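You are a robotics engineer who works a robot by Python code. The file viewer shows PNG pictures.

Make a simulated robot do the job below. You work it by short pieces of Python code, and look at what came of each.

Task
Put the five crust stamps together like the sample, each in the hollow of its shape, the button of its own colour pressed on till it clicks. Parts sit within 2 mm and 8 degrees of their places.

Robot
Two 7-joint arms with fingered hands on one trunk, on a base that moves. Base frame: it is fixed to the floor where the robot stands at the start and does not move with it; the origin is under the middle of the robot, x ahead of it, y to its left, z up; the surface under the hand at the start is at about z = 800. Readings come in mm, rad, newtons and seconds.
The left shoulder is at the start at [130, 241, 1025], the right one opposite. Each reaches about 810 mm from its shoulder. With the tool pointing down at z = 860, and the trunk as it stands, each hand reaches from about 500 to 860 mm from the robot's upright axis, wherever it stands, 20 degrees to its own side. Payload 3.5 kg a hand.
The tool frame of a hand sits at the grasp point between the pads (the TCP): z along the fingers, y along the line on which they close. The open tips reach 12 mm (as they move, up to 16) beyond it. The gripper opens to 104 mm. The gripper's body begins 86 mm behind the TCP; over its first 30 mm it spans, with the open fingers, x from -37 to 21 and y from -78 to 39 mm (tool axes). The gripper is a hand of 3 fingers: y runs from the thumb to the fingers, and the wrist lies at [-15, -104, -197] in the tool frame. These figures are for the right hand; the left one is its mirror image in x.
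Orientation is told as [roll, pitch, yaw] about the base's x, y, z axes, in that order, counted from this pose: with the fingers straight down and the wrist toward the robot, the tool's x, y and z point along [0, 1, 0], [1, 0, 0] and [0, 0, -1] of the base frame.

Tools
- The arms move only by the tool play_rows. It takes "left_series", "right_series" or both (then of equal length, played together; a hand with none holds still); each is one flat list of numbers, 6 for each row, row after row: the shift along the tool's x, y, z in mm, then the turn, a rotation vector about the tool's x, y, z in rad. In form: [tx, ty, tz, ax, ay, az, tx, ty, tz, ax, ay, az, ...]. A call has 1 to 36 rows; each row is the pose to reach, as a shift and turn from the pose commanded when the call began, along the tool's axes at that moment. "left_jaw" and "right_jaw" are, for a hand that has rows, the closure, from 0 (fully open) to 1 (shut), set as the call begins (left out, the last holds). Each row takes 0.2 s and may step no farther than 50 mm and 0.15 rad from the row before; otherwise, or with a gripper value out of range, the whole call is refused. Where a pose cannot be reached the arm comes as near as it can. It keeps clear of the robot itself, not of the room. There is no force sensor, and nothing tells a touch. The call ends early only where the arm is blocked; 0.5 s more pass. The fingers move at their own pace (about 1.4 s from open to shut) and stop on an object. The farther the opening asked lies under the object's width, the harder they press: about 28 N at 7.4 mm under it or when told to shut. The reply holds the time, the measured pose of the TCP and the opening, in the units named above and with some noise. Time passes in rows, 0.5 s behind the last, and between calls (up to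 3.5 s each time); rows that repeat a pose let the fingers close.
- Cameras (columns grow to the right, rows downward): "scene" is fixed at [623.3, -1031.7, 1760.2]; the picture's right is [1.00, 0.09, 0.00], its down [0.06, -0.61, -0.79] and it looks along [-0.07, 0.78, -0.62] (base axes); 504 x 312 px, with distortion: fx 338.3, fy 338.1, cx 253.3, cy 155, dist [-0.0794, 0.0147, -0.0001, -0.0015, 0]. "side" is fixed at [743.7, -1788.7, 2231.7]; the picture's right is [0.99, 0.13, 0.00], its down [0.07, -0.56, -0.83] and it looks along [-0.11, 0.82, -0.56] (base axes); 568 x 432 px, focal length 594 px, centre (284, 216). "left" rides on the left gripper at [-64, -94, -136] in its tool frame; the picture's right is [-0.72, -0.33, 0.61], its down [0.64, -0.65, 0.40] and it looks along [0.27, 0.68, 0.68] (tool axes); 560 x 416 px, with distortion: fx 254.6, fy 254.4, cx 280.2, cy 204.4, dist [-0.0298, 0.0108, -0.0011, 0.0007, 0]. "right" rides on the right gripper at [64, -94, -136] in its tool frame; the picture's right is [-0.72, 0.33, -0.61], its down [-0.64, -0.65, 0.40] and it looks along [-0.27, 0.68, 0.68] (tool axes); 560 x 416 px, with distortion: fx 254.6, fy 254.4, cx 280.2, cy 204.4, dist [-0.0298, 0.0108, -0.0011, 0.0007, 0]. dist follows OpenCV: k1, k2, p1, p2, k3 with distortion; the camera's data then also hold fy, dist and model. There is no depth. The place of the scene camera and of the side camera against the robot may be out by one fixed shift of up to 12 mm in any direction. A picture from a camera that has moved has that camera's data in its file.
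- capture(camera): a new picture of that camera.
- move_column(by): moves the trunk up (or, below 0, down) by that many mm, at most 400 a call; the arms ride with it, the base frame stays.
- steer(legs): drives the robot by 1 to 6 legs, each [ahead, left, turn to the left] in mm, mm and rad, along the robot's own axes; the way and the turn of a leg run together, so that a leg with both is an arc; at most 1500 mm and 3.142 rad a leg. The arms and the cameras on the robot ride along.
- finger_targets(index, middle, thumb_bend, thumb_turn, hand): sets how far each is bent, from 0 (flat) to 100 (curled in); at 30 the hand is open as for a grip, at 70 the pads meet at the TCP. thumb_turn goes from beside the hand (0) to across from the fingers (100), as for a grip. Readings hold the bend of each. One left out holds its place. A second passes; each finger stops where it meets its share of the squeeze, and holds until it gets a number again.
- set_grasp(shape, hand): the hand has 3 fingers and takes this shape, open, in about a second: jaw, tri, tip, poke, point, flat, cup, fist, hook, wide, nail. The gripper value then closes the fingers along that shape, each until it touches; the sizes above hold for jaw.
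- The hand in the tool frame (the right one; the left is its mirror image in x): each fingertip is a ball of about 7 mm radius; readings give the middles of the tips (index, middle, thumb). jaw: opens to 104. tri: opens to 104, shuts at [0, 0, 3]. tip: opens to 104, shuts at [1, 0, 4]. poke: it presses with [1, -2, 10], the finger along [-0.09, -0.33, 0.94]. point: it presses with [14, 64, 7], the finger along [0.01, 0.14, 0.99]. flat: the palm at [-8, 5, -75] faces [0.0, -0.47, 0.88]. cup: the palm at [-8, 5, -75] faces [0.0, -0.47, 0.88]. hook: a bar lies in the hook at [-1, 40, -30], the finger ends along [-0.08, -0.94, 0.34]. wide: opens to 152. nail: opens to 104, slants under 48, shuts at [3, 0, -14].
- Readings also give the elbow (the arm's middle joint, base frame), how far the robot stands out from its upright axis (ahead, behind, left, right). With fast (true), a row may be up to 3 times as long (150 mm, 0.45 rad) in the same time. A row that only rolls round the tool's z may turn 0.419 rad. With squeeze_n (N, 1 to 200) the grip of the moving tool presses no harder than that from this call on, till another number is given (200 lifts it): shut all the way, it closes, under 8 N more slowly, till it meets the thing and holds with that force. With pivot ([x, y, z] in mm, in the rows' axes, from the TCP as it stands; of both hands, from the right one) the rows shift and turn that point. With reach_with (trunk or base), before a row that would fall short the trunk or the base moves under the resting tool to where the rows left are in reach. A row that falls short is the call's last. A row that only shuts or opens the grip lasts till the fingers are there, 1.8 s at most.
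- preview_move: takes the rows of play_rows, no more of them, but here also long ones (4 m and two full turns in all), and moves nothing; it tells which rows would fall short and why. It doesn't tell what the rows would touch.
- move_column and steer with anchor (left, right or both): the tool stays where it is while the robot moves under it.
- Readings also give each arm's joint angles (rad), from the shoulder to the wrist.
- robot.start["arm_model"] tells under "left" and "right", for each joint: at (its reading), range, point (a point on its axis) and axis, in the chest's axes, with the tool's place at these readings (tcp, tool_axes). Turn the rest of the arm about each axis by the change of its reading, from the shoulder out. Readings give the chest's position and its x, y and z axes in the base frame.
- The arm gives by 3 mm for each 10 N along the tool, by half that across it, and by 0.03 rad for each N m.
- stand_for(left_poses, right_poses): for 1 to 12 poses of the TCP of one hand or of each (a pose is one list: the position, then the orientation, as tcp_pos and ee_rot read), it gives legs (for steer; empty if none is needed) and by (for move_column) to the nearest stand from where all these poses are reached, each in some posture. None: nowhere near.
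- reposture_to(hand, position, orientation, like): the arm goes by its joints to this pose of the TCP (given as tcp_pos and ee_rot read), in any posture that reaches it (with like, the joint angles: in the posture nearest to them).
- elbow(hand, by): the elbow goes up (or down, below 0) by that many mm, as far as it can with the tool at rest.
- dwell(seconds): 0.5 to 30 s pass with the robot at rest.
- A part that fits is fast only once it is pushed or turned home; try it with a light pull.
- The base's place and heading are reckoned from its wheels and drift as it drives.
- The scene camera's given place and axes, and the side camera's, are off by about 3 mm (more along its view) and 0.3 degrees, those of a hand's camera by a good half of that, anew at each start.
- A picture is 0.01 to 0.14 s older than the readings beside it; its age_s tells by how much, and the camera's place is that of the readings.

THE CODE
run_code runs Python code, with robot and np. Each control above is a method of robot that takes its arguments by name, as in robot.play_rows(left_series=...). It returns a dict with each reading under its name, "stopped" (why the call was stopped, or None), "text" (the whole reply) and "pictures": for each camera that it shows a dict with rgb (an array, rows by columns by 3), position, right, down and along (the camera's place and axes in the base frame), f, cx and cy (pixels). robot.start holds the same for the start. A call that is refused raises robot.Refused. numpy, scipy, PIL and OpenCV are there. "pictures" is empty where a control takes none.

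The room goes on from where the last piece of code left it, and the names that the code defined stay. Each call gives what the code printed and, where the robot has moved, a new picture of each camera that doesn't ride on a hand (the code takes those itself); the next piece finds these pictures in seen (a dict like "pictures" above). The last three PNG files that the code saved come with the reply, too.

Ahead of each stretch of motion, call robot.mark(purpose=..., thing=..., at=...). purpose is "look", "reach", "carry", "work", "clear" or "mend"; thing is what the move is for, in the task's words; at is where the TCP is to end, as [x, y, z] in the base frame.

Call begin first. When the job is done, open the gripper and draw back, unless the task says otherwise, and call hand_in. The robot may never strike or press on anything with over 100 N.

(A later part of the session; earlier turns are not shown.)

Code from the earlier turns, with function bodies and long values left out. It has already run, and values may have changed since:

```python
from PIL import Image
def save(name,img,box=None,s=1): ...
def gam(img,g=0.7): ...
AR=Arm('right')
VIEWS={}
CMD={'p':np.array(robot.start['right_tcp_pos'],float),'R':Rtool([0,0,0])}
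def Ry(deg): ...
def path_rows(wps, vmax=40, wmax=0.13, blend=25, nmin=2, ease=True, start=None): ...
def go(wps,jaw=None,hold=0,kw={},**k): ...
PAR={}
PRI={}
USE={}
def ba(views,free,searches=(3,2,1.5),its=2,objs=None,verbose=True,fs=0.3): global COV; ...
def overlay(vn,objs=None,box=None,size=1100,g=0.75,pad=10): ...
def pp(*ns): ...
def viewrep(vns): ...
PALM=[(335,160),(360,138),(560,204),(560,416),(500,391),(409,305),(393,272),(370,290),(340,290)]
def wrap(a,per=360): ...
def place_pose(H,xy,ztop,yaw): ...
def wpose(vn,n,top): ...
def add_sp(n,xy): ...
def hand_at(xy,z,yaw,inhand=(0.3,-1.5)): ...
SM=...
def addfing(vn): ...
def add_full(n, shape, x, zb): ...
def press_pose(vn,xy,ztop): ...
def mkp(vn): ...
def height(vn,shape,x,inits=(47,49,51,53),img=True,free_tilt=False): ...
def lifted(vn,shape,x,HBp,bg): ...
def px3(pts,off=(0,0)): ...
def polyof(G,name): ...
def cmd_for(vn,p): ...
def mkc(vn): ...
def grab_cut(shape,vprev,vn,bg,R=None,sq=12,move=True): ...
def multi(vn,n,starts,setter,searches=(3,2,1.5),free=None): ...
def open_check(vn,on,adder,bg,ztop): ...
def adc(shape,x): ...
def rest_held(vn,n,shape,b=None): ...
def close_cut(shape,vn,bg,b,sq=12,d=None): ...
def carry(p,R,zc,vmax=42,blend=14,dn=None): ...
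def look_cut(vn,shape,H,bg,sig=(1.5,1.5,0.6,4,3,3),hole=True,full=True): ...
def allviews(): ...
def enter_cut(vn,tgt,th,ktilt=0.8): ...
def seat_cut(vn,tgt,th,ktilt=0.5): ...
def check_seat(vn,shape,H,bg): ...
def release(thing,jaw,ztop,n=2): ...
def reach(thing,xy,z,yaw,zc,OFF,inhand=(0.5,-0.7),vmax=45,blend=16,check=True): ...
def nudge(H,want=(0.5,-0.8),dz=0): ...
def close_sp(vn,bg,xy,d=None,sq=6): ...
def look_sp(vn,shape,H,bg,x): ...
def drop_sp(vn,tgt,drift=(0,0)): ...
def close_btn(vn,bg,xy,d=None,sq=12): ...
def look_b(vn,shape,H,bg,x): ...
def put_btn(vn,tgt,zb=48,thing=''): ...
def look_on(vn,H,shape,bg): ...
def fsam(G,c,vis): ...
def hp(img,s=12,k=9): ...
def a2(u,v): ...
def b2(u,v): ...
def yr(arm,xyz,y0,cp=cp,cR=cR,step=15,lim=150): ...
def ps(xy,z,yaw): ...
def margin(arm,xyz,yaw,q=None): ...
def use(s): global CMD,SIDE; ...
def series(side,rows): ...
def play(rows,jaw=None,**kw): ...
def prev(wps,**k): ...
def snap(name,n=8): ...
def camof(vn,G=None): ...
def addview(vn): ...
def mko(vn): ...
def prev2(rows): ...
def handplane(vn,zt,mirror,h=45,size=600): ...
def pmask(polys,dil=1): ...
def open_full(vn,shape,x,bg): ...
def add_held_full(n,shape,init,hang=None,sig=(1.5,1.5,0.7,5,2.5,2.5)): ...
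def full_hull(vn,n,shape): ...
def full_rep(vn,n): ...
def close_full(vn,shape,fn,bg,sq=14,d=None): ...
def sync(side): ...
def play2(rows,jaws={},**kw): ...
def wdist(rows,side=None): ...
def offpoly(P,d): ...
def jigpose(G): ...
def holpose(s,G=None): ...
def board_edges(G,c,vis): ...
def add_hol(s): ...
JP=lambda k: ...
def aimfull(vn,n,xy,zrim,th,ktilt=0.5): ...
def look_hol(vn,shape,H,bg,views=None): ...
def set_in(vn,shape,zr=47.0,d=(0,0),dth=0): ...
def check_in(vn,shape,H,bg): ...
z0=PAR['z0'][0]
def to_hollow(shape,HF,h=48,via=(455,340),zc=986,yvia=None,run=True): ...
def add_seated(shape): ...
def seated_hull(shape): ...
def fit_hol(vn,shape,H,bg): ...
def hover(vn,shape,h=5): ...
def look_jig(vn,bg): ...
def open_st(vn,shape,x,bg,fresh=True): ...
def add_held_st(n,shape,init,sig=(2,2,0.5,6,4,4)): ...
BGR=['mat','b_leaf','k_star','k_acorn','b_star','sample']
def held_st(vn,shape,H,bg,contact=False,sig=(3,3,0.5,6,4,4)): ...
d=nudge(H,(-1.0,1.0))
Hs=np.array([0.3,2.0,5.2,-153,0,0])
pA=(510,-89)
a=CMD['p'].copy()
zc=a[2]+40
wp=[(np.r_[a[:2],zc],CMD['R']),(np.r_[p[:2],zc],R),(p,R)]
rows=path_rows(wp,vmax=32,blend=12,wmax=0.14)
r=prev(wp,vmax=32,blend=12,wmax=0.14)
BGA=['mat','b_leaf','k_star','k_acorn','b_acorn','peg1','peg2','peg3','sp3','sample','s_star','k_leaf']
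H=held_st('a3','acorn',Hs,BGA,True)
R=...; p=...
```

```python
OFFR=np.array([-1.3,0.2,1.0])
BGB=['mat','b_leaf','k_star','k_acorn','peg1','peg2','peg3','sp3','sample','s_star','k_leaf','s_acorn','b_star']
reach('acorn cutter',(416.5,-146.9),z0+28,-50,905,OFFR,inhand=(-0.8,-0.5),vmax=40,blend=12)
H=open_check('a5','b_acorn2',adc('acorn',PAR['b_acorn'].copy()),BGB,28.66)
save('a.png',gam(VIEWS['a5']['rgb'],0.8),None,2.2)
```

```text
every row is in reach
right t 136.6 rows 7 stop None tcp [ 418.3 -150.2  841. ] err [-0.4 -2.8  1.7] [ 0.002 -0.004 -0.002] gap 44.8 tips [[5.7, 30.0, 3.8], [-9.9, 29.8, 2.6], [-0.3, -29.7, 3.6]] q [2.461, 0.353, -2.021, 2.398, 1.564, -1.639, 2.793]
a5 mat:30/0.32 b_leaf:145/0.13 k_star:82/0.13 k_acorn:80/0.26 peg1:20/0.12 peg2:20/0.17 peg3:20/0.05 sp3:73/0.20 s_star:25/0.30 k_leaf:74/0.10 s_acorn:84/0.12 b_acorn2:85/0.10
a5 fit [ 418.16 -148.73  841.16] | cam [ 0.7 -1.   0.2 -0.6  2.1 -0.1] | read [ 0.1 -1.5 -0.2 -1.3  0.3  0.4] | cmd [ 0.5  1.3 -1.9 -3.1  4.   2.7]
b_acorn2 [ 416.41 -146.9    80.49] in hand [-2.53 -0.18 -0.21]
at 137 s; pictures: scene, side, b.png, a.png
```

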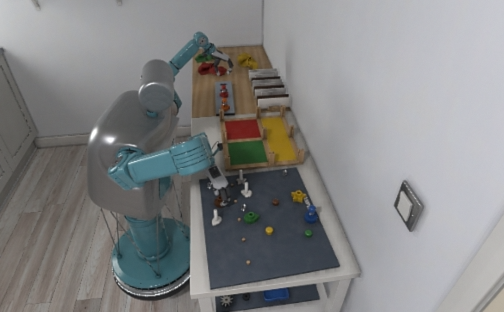

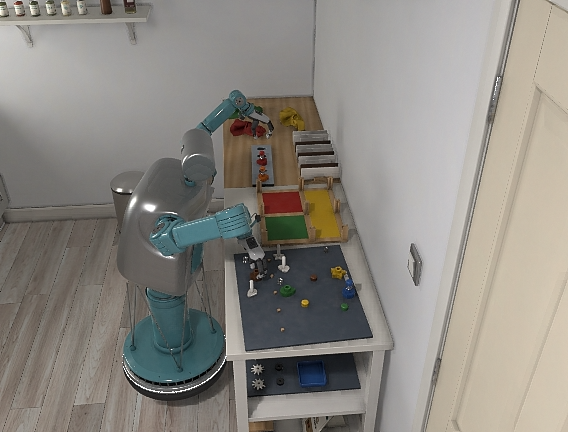

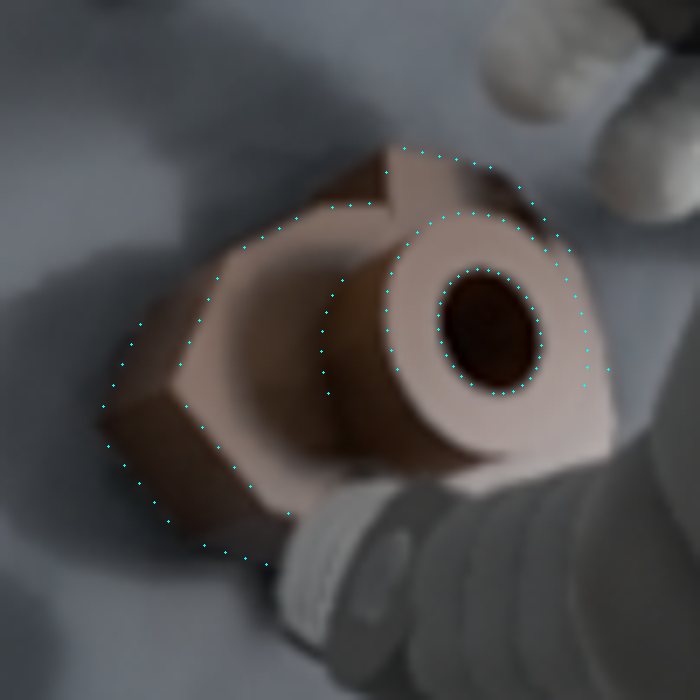

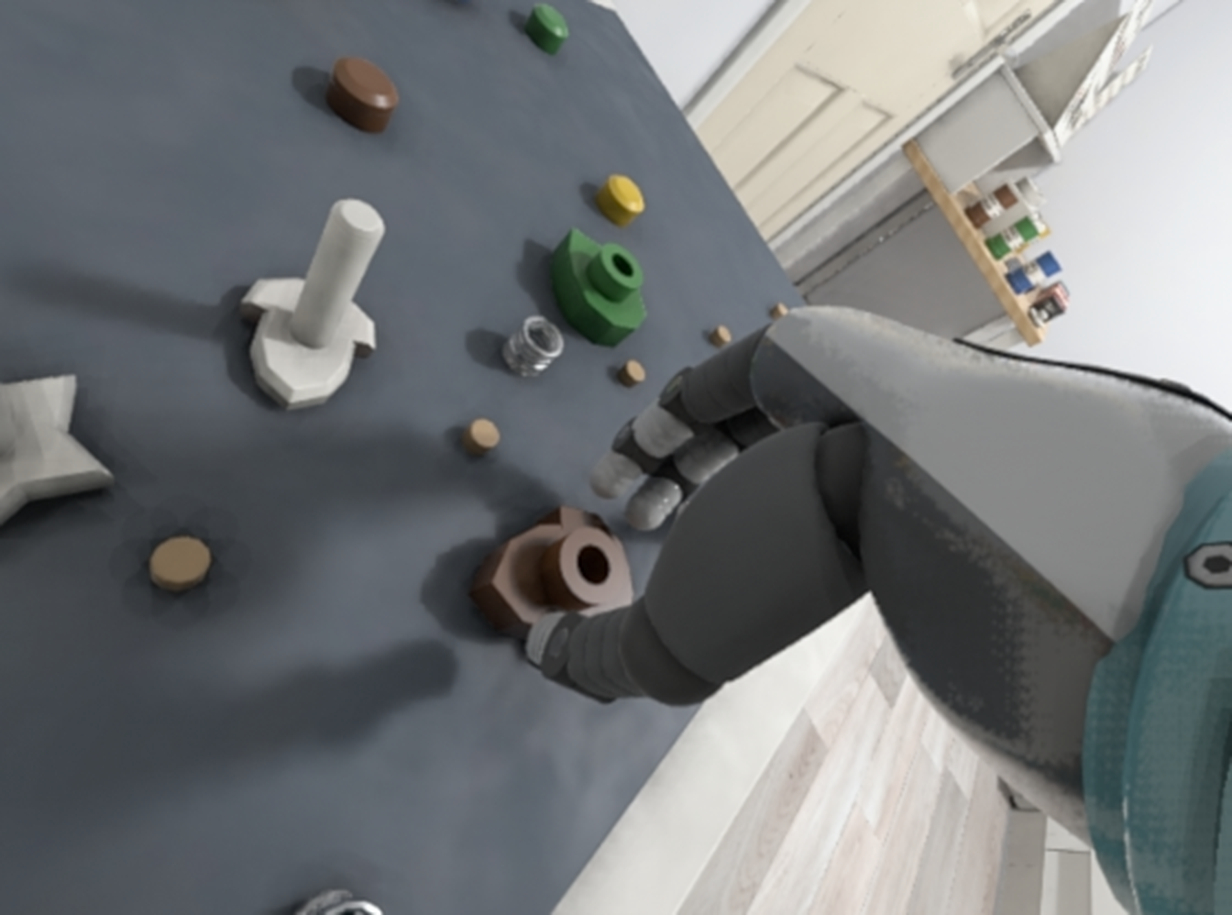

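```python
d=nudge(H,(-1.2,-0.3),-0.4)
play([(CMD['p']+d,CMD['R'])])
H=close_cut('acorn','a6',BGB,PAR['b_acorn2'].copy(),sq=12); print(H)
```

```text
right t 137.1 rows 1 stop None tcp [ 418.  -149.9  840.1] err [ 0.1 -3.6  1.2] [ 0.002 -0.004 -0.002] gap 44.8 tips [[5.7, 30.0, 3.8], [-9.9, 29.8, 2.6], [-0.3, -29.7, 3.6]] q [2.459, 0.347, -2.021, 2.4, 1.564, -1.639, 2.8]
right t 138.8 rows 1 stop None tcp [ 418.  -149.9  840.2] err [ 0.1 -3.6  1.3] [ 0.002 -0.004 -0.002] gap 17.9 tips [[5.9, 14.3, 4.0], [-10.4, 12.7, 4.0], [0.0, -20.6, 3.4]] q [2.459, 0.347, -2.021, 2.4, 1.566, -1.639, 2.8]
37.2 (47, 0.08622097211956946) [ 416.03 -145.96   85.7 ]
37.1 (47, 0.09354488836086677) [ 416.03 -145.96   85.68]
37.1 (47, 0.08196655799733624) [ 416.03 -145.96   85.72]
moved [-0.38  0.94  5.2 ] in hand [ -2.2    0.44   0.51 135.84  -0.3   -0.  ]
a6 fit [ 417.1  -147.93  840.44] | cam [-0.  -0.1  0.  -0.3  1.6  0.2] | read [ 0.9 -2.  -0.2 -1.6  0.2  0.1] | cmd [ 0.8  1.6 -1.5 -3.4  3.9  2.5]
[ -2.19678557   0.44027062   0.50929845 135.83927453  -0.29813153  -0.00359556]
at 139 s; pictures: scene, side, b.png
```

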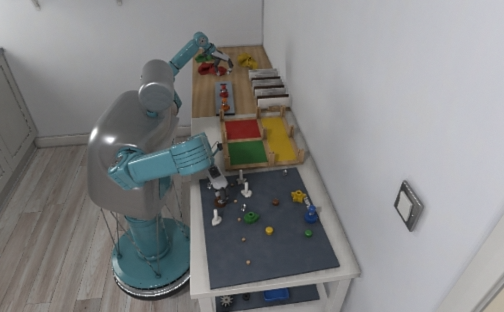

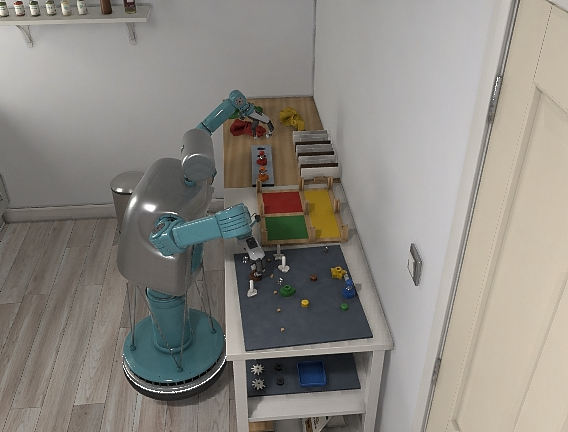

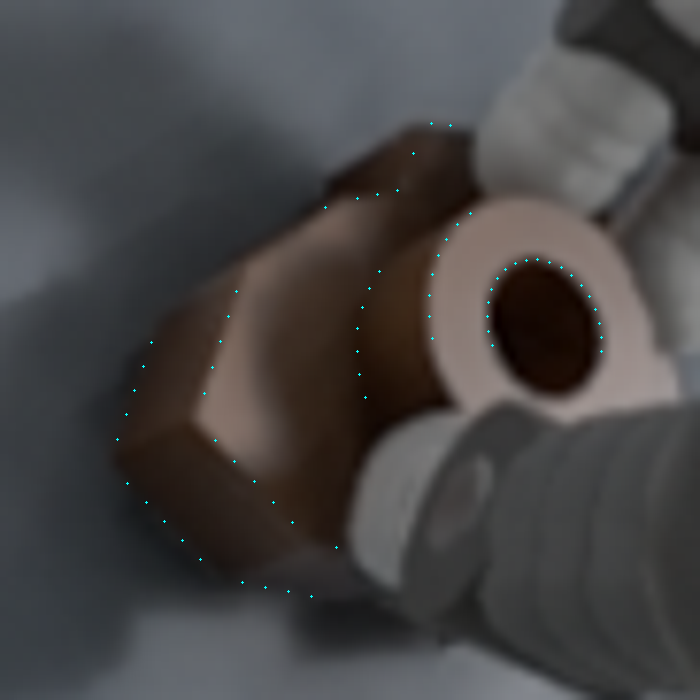

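```python
s=PAR['s_acorn']; yaw=wrap(s[2]-H[3]); print(yaw)
p,R=place_pose(H,s[:2],z0+64+28.66,yaw); 
robot.mark(purpose='carry',thing='acorn cutter',at=[float(p[0]),float(p[1]),float(z0+28)]); p=p-OFFR
a=CMD['p'].copy(); zc=p[2]+3
wp=[(np.r_[a[:2]+[6,0],zc],CMD['R']),(p,R)]
wp=[(np.r_[a[:2],a[2]+25],CMD['R']),(np.r_[a[:2]*0.8+0.2*p[:2],zc],Ry(-50+0.25*(yaw+50))),(p,R)]
rows=path_rows(wp,vmax=36,blend=10,wmax=0.14); print(wdist(rows)); print(np.round([x[0] for x in rows])); r=prev(wp,vmax=36,blend=10,wmax=0.14); assert 'every row' in r['text'] and wdist(rows).min()>248
go(wp,vmax=36,blend=10,wmax=0.14)
BGC=['mat','b_leaf','k_star','k_acorn','peg1','peg2','peg3','sp3','sp1','sample','s_star','k_leaf','b_star']
look_cut('a7','acorn',H,BGC)
```

```text
20.80394133050899
[268. 268. 269. 271. 273. 277. 283. 291. 302. 312. 317.]
[[ 418. -146.  858.]
 [ 425. -142.  880.]
 [ 434. -137.  899.]
 [ 444. -131.  906.]
 [ 455. -124.  906.]
 [ 466. -117.  905.]
 [ 478. -110.  905.]
 [ 489. -103.  904.]
 [ 500.  -97.  904.]
 [ 509.  -92.  904.]
 [ 513.  -89.  903.]]
every row is in reach
right t 141.4 rows 11 stop None tcp [512.8 -91.  904.9] err [ 0.  -1.8  1.5] [0.003 0.    0.004] gap 14.8 tips [[5.9, 14.3, 4.0], [-10.4, 12.7, 4.0], [-0.3, -17.8, 3.5]] q [2.419, 0.682, -1.885, 2.196, 1.304, -1.094, 1.262]
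38.3 (53, 0.09828108205548226) [ -0.53   0.44   0.67 136.82  -2.54   1.59]
38.3 (53, 0.09823853027918526) [ -0.54   0.44   0.68 136.81  -2.54   1.57]
38.3 (53, 0.0894676580355766) [ -0.53   0.44   0.68 136.83  -2.54   1.58]
a7 mat:28/0.15 b_leaf:135/0.09 k_star:82/0.12 peg1:20/0.14 peg2:20/0.07 peg3:6/0.15 sp3:72/0.16 sp1:73/0.21 s_star:89/0.09 k_leaf:68/0.12 H_a7:53/0.09 t_a7:26/0.27
  H_a7 [ -0.53   0.44   0.67 136.8   -2.55   1.61] +-[0.32 0.19 0.44 1.01 0.58 0.74]
  s_acorn [509.27 -89.36 156.64] 
  t_a7 [510.23 -89.43 157.62] +-[0.3  0.17 1.21]
a7 fit [513.19 -89.85 904.34] | cam [-0.6  0.   0.4  0.5  2.6  1. ] | read [-0.4 -1.1  0.6 -0.4  3.5 -1.1] | cmd [-0.4  0.7 -0.9 -3.6  3.4 -5. ]
bottom [512.34 -91.01 876.38] ceiling [512.43 -90.39 889.37] top [512.54 -89.66 904.35] 157.9 over mat 64.1
at 141 s; pictures: scene, side, b.png, a.png
```

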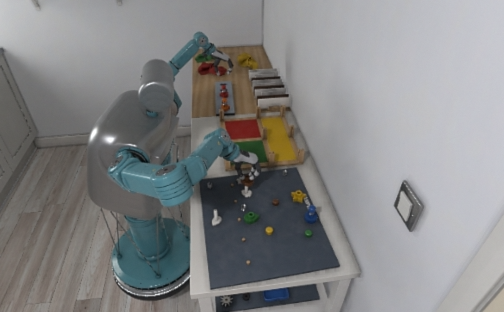

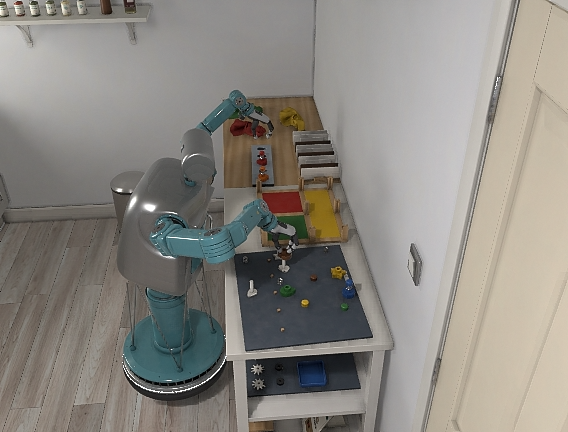

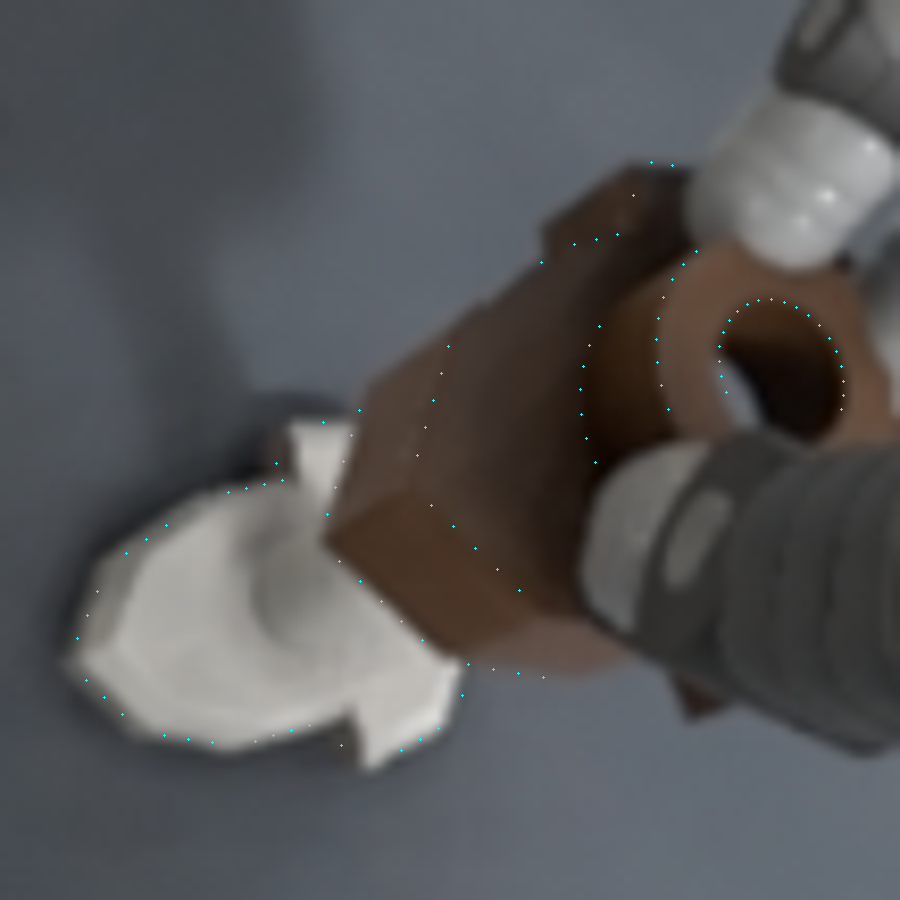

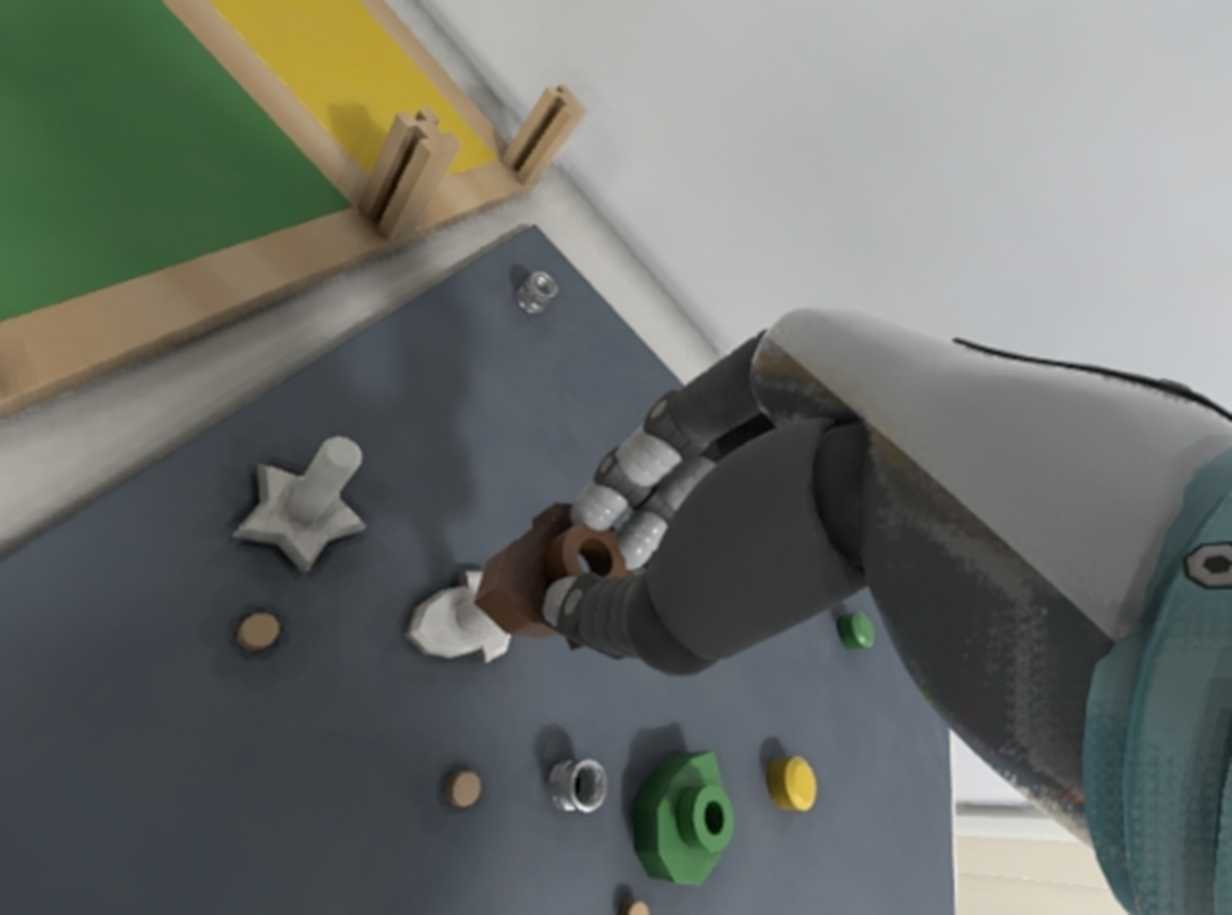

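```python
for vn in ('a4','a5','a7'):
    USE[vn]=[('s_acorn' if o in('t_a4','t_a7') else o) for o in USE[vn]]
PRI['s_acorn']=(PAR['s_acorn'].copy(),np.array([3,3,6.])); PRI['Q_acorn']=(PAR['Q_acorn'].copy(),np.full(len(PAR['Q_acorn']),0.8))
vs=['a1','a4','a5','a7']
ba(vs,lambda k:k in('s_acorn','Q_acorn','t_a1') or k[:2]=='v:' and k[2:] in vs,searches=(2,1.5,1.5)); pp('s_acorn','Q_acorn'); viewrep(vs)
o,R,th=wpose('a7','H_a7',PAR['dcut'][0]); print(o+R[:,2]*13,th)
Image.fromarray(overlay('a7',['H_a7','s_acorn'],size=900,pad=8)).save('b.png')
```

```text
a1 mat:39/0.12 b_leaf:37/0.26 k_star:77/0.13 k_acorn:80/0.29 b_star:161/0.11 sample:144/0.30 t_a1:69/0.09
a4 mat:58/0.12 k_star:61/0.14 k_acorn:81/0.21 b_acorn:118/0.15 peg1:20/0.22 sp3:4/0.44 sample:171/0.25 s_star:77/0.14 k_leaf:82/0.14 s_acorn:69/0.13
a5 mat:29/0.28 b_leaf:145/0.12 k_star:82/0.13 k_acorn:80/0.21 peg1:20/0.14 peg2:20/0.14 peg3:20/0.08 sp3:73/0.17 s_star:25/0.30 k_leaf:74/0.11 s_acorn:84/0.09 b_acorn2:85/0.10
a7 mat:28/0.15 b_leaf:135/0.09 k_star:82/0.12 peg1:20/0.13 peg2:20/0.07 peg3:6/0.16 sp3:72/0.18 sp1:73/0.22 s_star:89/0.09 k_leaf:68/0.12 H_a7:53/0.09 s_acorn:24/0.18
  s_acorn [509.26 -89.18 156.93] +-[0.07 0.06 0.55]
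  Q_acorn [ 23.77  18.04   8.55   8.11  12.93  -2.35  13.07  -4.15  18.97 -14.05  16.81 -19.73   8.07 -20.92] +-[0.36 0.44 0.4  0.58 0.2  0.67 0.21 0.65 0.28 0.46 0.31 0.39 0.65 0.38]
a1 fit [ 673.85 -285.46  866.61] | cam [-0.3 -0.1  1.2 -1.1 -0.7 -0.3] | read [ 0.1  0.7  0.3 -1.3 -0.4 -2.7] | cmd [ 0.5 -0.5 -1.3  0.9  0.2  0.4]
a4 fit [506.63 -89.29 866.9 ] | cam [-0.1 -1.   0.7  2.3  0.2 -0.8] | read [-0.9 -0.4 -0.2  0.2 -1.4  0.5] | cmd [ 1.6 -0.6 -1.   4.3  1.4  1.6]
a5 fit [ 418.18 -148.64  841.23] | cam [ 0.7 -1.1  0.1  0.3  1.4  0. ] | read [ 0.1 -1.6 -0.2 -0.4 -0.3  0.5] | cmd [ 0.5  1.2 -1.9 -2.2  3.4  2.8]
a7 fit [513.19 -89.87 904.34] | cam [-0.6  0.   0.4  0.5  2.6  0.9] | read [-0.4 -1.1  0.6 -0.4  3.5 -1.1] | cmd [-0.4  0.7 -0.9 -3.6  3.3 -5. ]
[512.4312272  -90.40088121 889.36790549] 157.9070751195682
at 141 s; pictures: b.png
```

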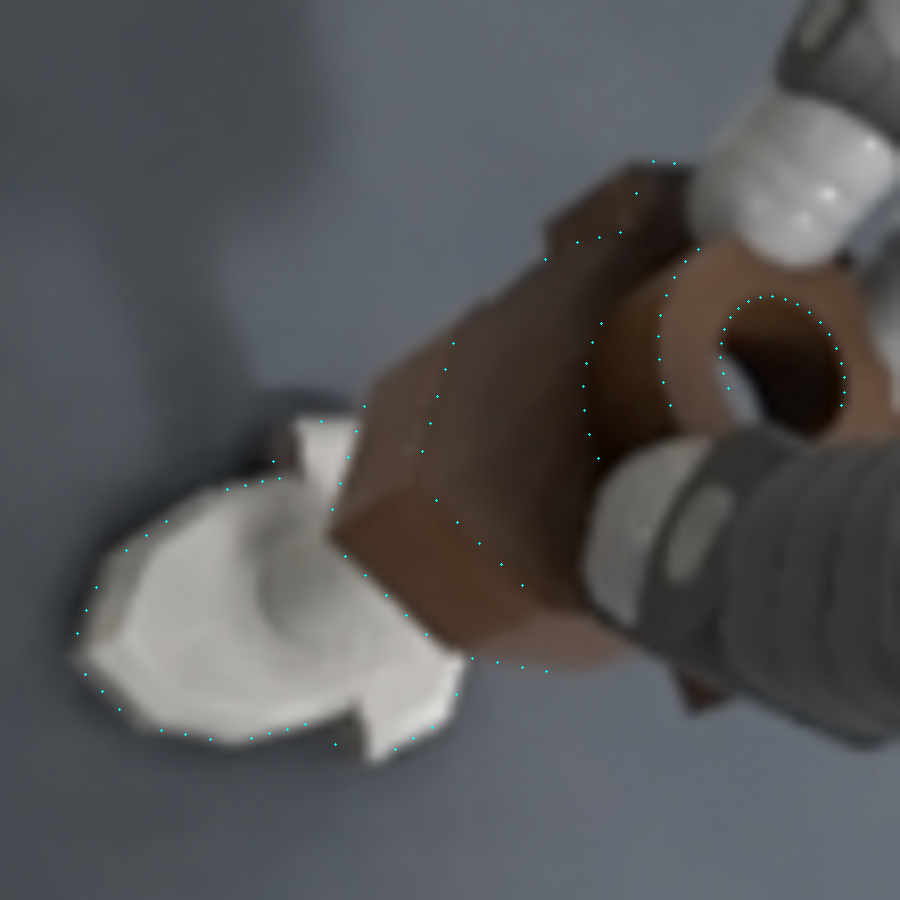

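```python
s=PAR['s_acorn'].copy()
enter_cut('a7',s[:2],s[2])
look_cut('a8','acorn',PAR['H_a7'].copy(),BGC,hole=False)
```

```text
right t 142.6 rows 4 stop None tcp [509.1 -89.5 876.3] err [-0.4 -0.9  0.9] [-0.004 -0.001 -0.001] gap 14.8 tips [[5.9, 14.3, 4.0], [-10.4, 12.7, 4.0], [-0.3, -17.8, 3.5]] q [2.391, 0.691, -1.936, 2.25, 1.19, -1.059, 1.374]
23.2 (38, 0.15092230566916007) [ -0.45   0.42   0.55 136.76  -2.42   1.74]
22.9 (38, 0.12158329055225525) [ -0.46   0.42   0.57 136.69  -2.52   1.89]
22.9 (42, 0.13320378620609366) [ -0.48   0.38   0.56 136.7   -2.5    1.82]
a8 mat:24/0.18 b_leaf:133/0.09 k_star:82/0.11 peg1:20/0.09 peg2:20/0.05 peg3:5/0.21 sp3:76/0.17 sp1:74/0.26 s_star:97/0.12 H_a8:38/0.13 t_a8:14/0.19
  H_a8 [ -0.46   0.42   0.57 136.68  -2.52   1.9 ] +-[0.35 0.24 0.51 0.91 0.66 0.78]
  s_acorn [509.26 -89.18 156.93] 
  t_a8 [509.18 -88.83 157.46] +-[0.27 0.37 2.26]
a8 fit [509.09 -89.29 876.68] | cam [-0.7  0.9  0.5 -1.   2.6 -1.5] | read [ 0.  -0.2 -0.4 -1.5  0.7 -1.6] | cmd [ 0.4  0.7 -1.3  2.6  1.4 -0.9]
bottom [508.27 -89.56 848.6 ] ceiling [508.38 -89.34 861.59] top [508.51 -89.09 876.59] 156.6 over mat 36.3
at 143 s; pictures: scene, side, b.png, a.png
```

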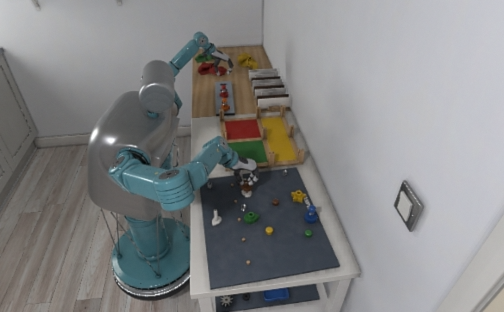

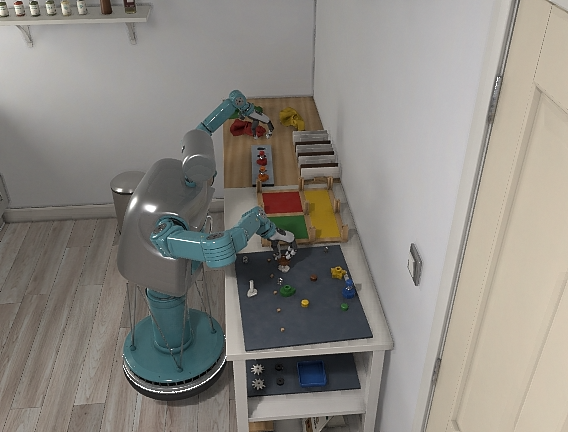

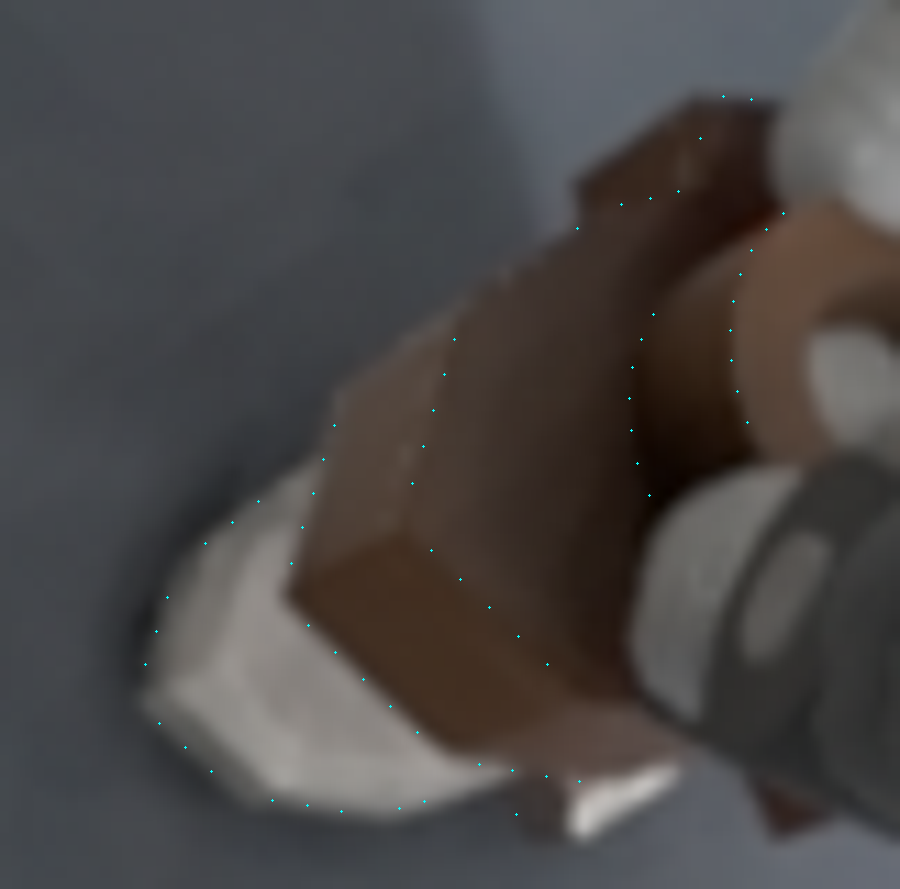

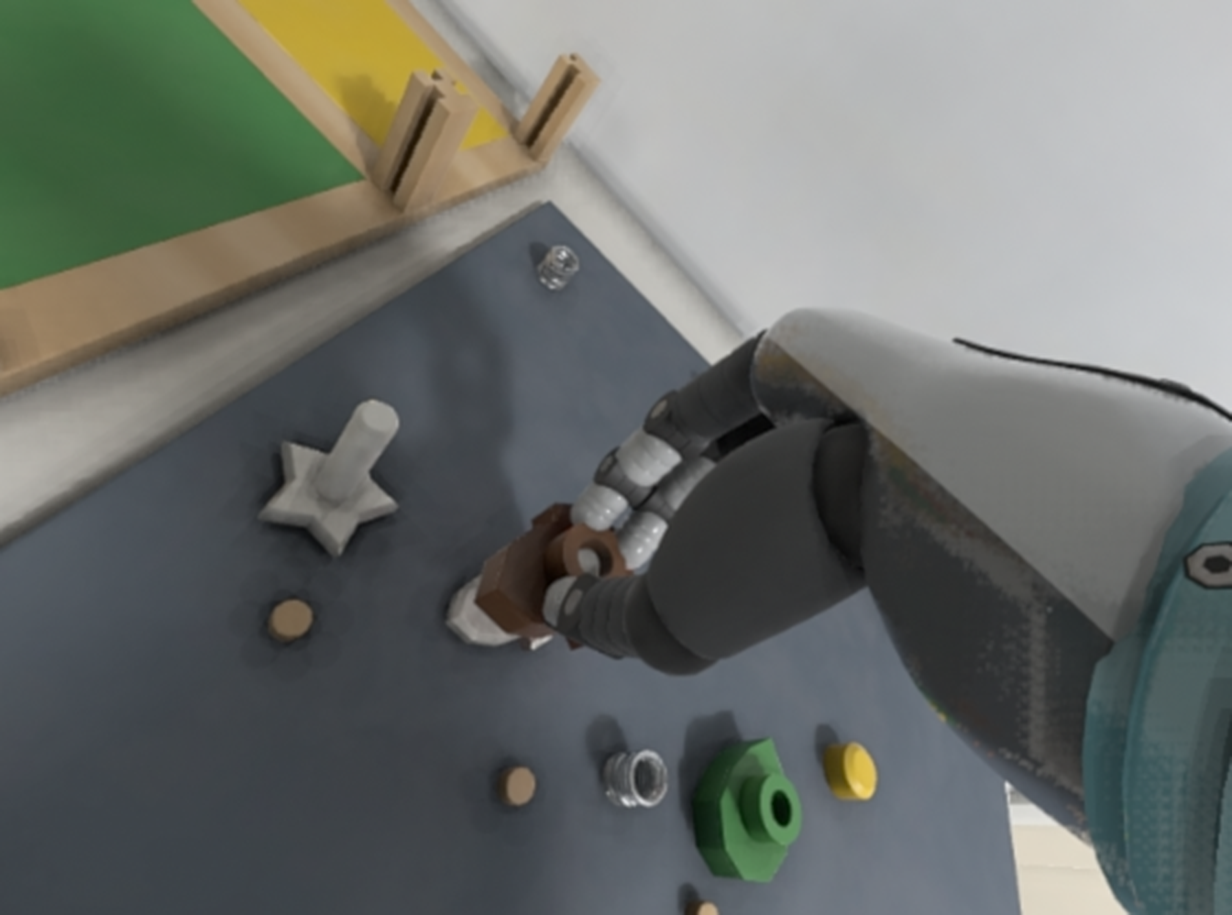

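```python
seat_cut('a8',s[:2]+[-0.2,0.1],157.1)
x=check_seat('a9','acorn',PAR['H_a8'].copy(),BGC); print(x)
```

```text
right t 143.8 rows 5 stop None tcp [508.9 -88.3 839.8] err [-1.3  0.1  1.2] [-0.002  0.005 -0.002] gap 14.9 tips [[5.7, 12.3, 4.0], [-10.4, 12.7, 4.0], [-0.3, -17.8, 3.5]] q [2.293, 0.693, -1.97, 2.267, 1.045, -1.04, 1.433]
a9 mat:18/0.17 b_leaf:138/0.13 k_star:82/0.12 peg1:20/0.08 peg2:20/0.13 sp3:71/0.18 sp1:74/0.26 s_star:101/0.15 H_a9:31/0.21
  H_a9 [ -0.37   0.39   0.67 137.29  -2.66   2.12] +-[0.55 0.4  0.81 1.47 1.37 1.4 ]
a9 fit [508.82 -88.95 840.13] | cam [-0.  -0.4  1.4 -0.3  1.3 -0.2] | read [ 0.1  0.6 -0.3 -0.6  2.2 -2.2] | cmd [ 1.3  0.6 -1.6  1.9 -3.  -0.2]
bottom [508.01 -89.07 812.15] top [508.33 -88.75 840.14] 157.7 over mat -0.1
[508.00905747 -89.07287513 157.67784681]
at 144 s; pictures: scene, side, b.png
```

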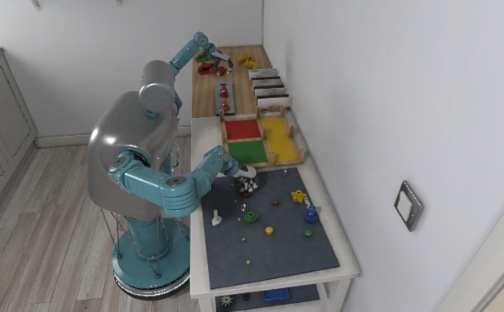

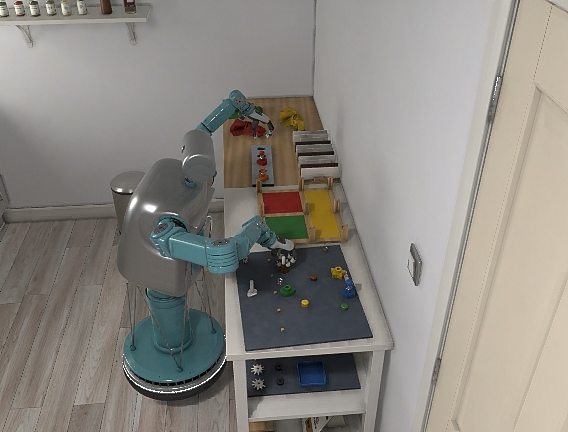

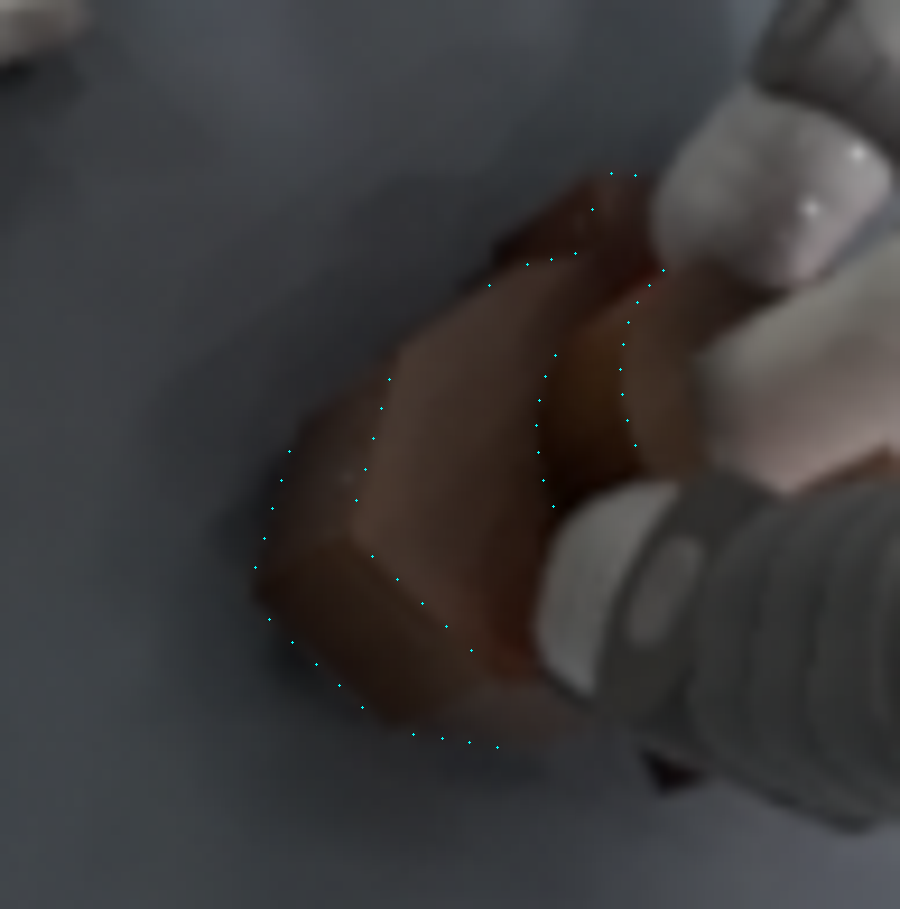

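```python
XA=np.array([508.4,-88.9,157.4])
release('acorn cutter',0.6,895)
reach('spring',PAR['sp3'].copy(),z0+14,20,897,np.array([-0.7,-0.3,1.1]),inhand=(-1.0,0.5),vmax=40,blend=12)
BGD=['mat','b_leaf','k_star','k_acorn','peg1','peg2','peg3','peg4','sp1','sample','s_star','k_leaf','b_star']
H=open_check('a10','sp3b',lambda on:add_sp(on,PAR['sp3'].copy()),BGD,PAR['dsp'][0])
save('a.png',gam(VIEWS['a10']['rgb'],0.8),None,2.2)
```

```text
right t 145.3 rows 2 stop None tcp [508.6 -88.3 839.4] err [-1.6  0.1  0.8] [-0.002  0.005 -0.002] gap 41.2 tips [[6.6, 27.7, 3.5], [-10.5, 28.0, 4.3], [-0.6, -28.6, 3.0]] q [2.292, 0.693, -1.97, 2.267, 1.044, -1.04, 1.435]
every row is in reach
right t 147.1 rows 7 stop None tcp [ 506.6 -171.1  823.5] err [-2.2 -1.1 -1.7] [ 0.005  0.002 -0.002] gap 41.9 tips [[6.6, 27.7, 3.5], [-10.5, 28.0, 4.3], [-0.6, -28.6, 3.0]] q [2.292, 0.96, -2.056, 2.318, 1.025, -0.99, 1.21]
a10 mat:27/0.24 b_leaf:17/0.24 k_star:33/0.09 k_acorn:50/0.21 peg1:20/0.15 peg2:20/0.10 peg3:20/0.08 peg4:20/0.15 sp1:74/0.28 sample:23/0.34 s_star:78/0.26 b_star:164/0.15 sp3b:64/0.21
a10 fit [ 507.51 -171.13  824.69] | cam [-1.2  0.9  0.6 -0.7  2.4  0.1] | read [-0.9  0.  -1.2  0.8  1.3 -1.1] | cmd [ 1.2  1.1  0.5 -3.9 -0.5  0.9]
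sp3b [ 506.59 -170.44] in hand [-0.63  0.99  5.94]
at 147 s; pictures: scene, side, b.png, a.png
```

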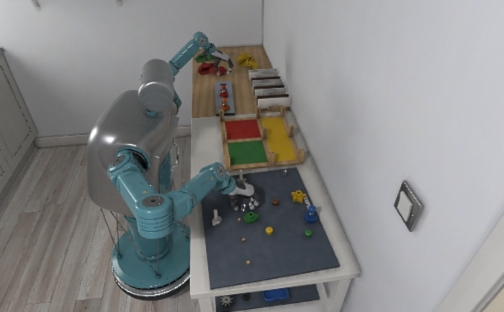

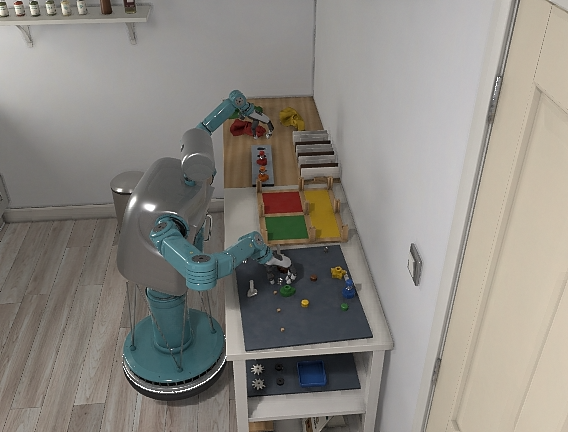

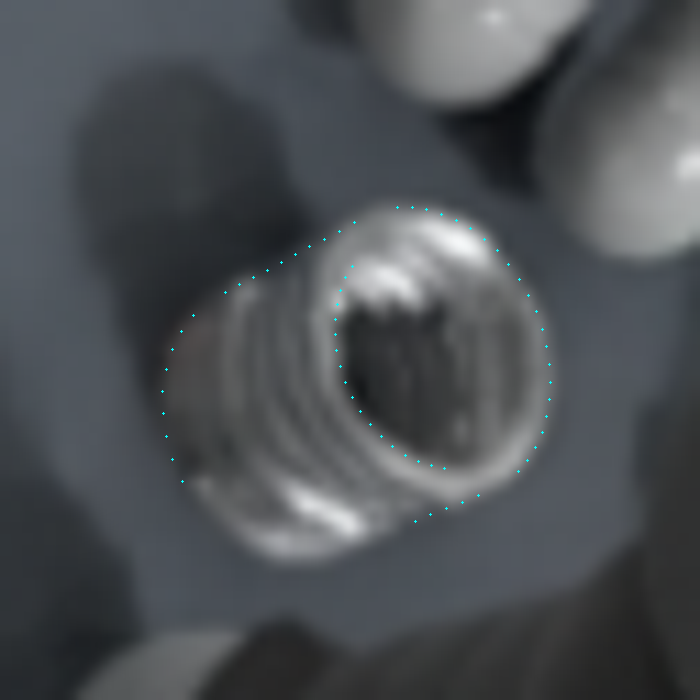

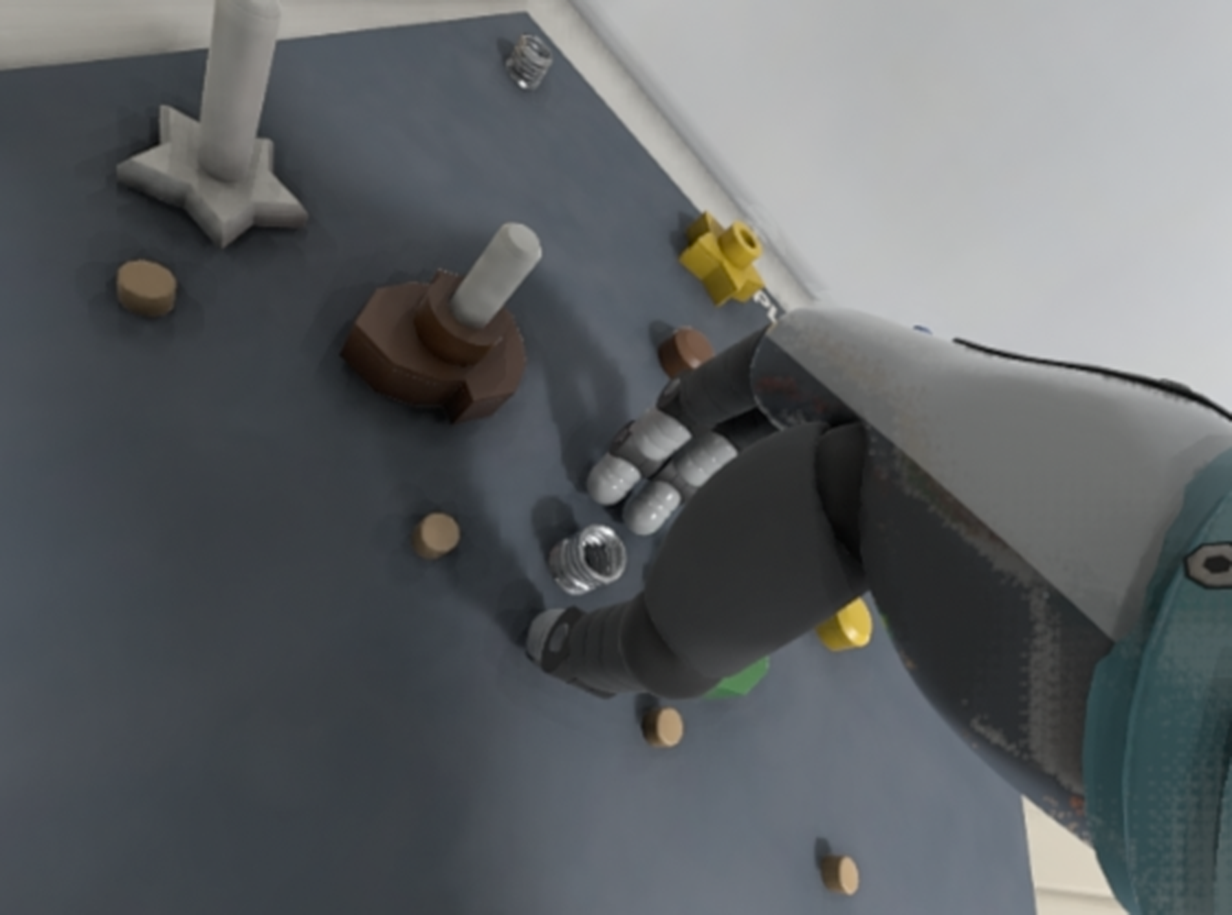

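```python
H=close_sp('a11',BGD,PAR['sp3b'].copy(),d=nudge(H,(-0.9,0.7),1.5))
```

```text
right t 147.8 rows 1 stop None tcp [ 508.8 -170.8  827. ] err [-0.1 -1.1  0.3] [ 0.005 -0.    -0.004] gap 41.9 tips [[6.6, 27.7, 3.5], [-10.5, 28.0, 4.3], [-0.6, -28.6, 3.0]] q [2.295, 0.958, -2.053, 2.316, 1.031, -0.993, 1.208]
right t 149.4 rows 1 stop None tcp [ 508.6 -170.9  827.2] err [-0.3 -1.2  0.5] [ 0.005 -0.    -0.004] gap 11.1 tips [[5.9, 11.4, 4.0], [-11.4, 10.5, 3.2], [-0.3, -16.4, 3.2]] q [2.295, 0.958, -2.053, 2.316, 1.033, -0.993, 1.208]
26.1 (38, 0.18804203396050378) [ 506.81 -170.3 ]
20.5 (31, 0.33966859456847026) [ 507.17 -170.29]
15.6 (33, 0.41276108741578293) [ 504.87 -170.  ]
in hand [ -1.03   0.59   3.47 -19.89   0.     0.  ]
a11 fit [ 507.98 -170.5   827.17] | cam [-0.3  0.3 -0.3 -0.8  2.7 -0.7] | read [ 0.6 -0.4  0.   1.9  0.7 -2.2] | cmd [ 0.9  0.8 -0.5 -3.5  0.9  1.9]
at 149 s; pictures: scene, side, c.png
```

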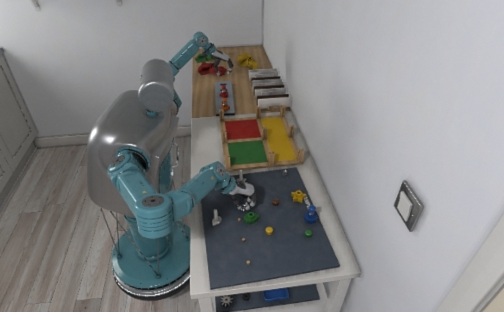

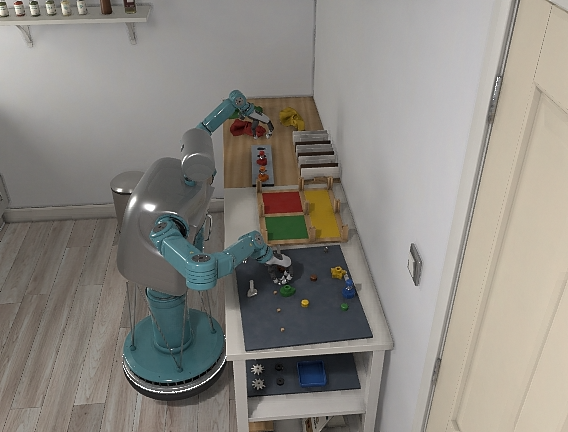

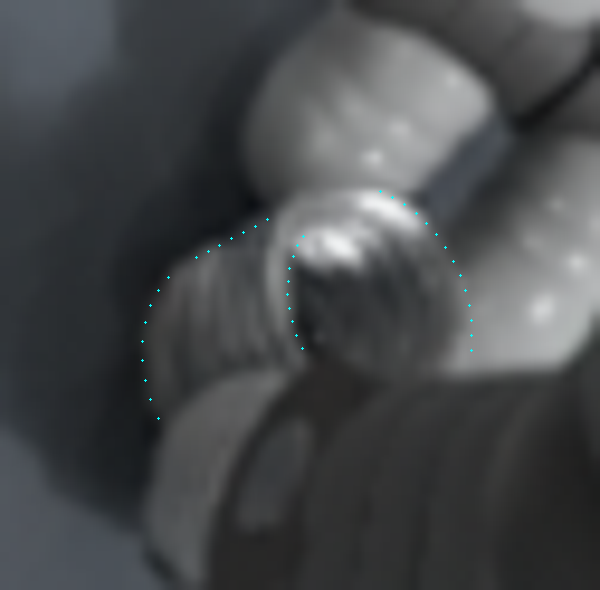

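```python
def over_stem(thing,H,top,xy,yaw,zb,OFF,zend,zc=None,vmax=38):
    p,R=place_pose(H,xy,z0+zb+top,yaw); robot.mark(purpose='carry',thing=thing,at=[float(p[0]),float(p[1]),float(zend)]); p=p-OFF
    a=CMD['p'].copy(); zc=zc or p[2]+6; wp=[(np.r_[a[:2],zc],CMD['R']),(np.r_[p[:2],zc],R),(p,R)]
    rows=path_rows(wp,vmax=vmax,blend=11,wmax=0.14); r=prev(wp,vmax=vmax,blend=11,wmax=0.14); print(wdist(rows).min()); assert 'every row' in r['text'] and wdist(rows).min()>246
    go(wp,vmax=vmax,blend=11,wmax=0.14)
H[3]=0
over_stem('spring',H,PAR['dsp'][0],XA[:2],20,65,np.array([-0.3,-0.7,1.0]),z0+43.5)
look_sp('a12','acorn',H,BGD,XA)
```

```text
every row is in reach
288.0
right t 151.1 rows 6 stop None tcp [508.2 -90.1 895.1] err [-1.7 -1.7  3.9] [ 0.005 -0.    -0.004] gap 8.3 tips [[5.9, 11.4, 4.0], [-11.4, 10.5, 3.2], [-0.2, -15.4, 2.6]] q [2.435, 0.667, -1.923, 2.218, 1.276, -1.086, 1.325]
72.2 (114, 0.08911092019734237) [507.78 -89.19 157.72]
72.2 (115, 0.08520011208664223) [507.77 -89.19 157.72]
72.2 (114, 0.0883646435880502) [507.77 -89.19 157.72]
20.7 (37, 0.24146930797378657) [-0.8   0.81  3.48 -0.    1.25 -0.25]
20.6 (38, 0.2866314096165261) [-0.74  0.73  3.5   0.    0.87 -0.56]
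18.8 (42, 0.39138219203019264) [-0.72  0.62  3.51  0.    0.33 -0.77]
a12 mat:27/0.09 b_leaf:136/0.10 k_star:82/0.13 peg1:20/0.13 peg2:20/0.11 peg3:10/0.08 sp1:73/0.21 s_star:92/0.11 k_leaf:39/0.07 H_a12:36/0.17 a_acorn:115/0.08
  H_a12 [-0.76  0.75  3.5   0.    0.98 -0.64] +-[0.44 0.27 0.46 1.   1.67 2.21]
  a_acorn [507.79 -89.14 157.8 ] +-[0.11 0.13 0.61]
  a_acorn_t [-0.03 -0.05] +-[0.33 0.16]
a12 fit [509.57 -89.22 893.82] | cam [ 1.1 -1.1  0.7 -1.   1.  -3.1] | read [-1.4 -0.9  1.3  1.7  0.5 -1.8] | cmd [ 0.3  0.8 -2.7 -3.6  0.6  2.2]
bottom [508.7  -88.36 878.98] top [508.6  -88.78 896.97] over mat 66.7
at 151 s; pictures: scene, side, b.png
```

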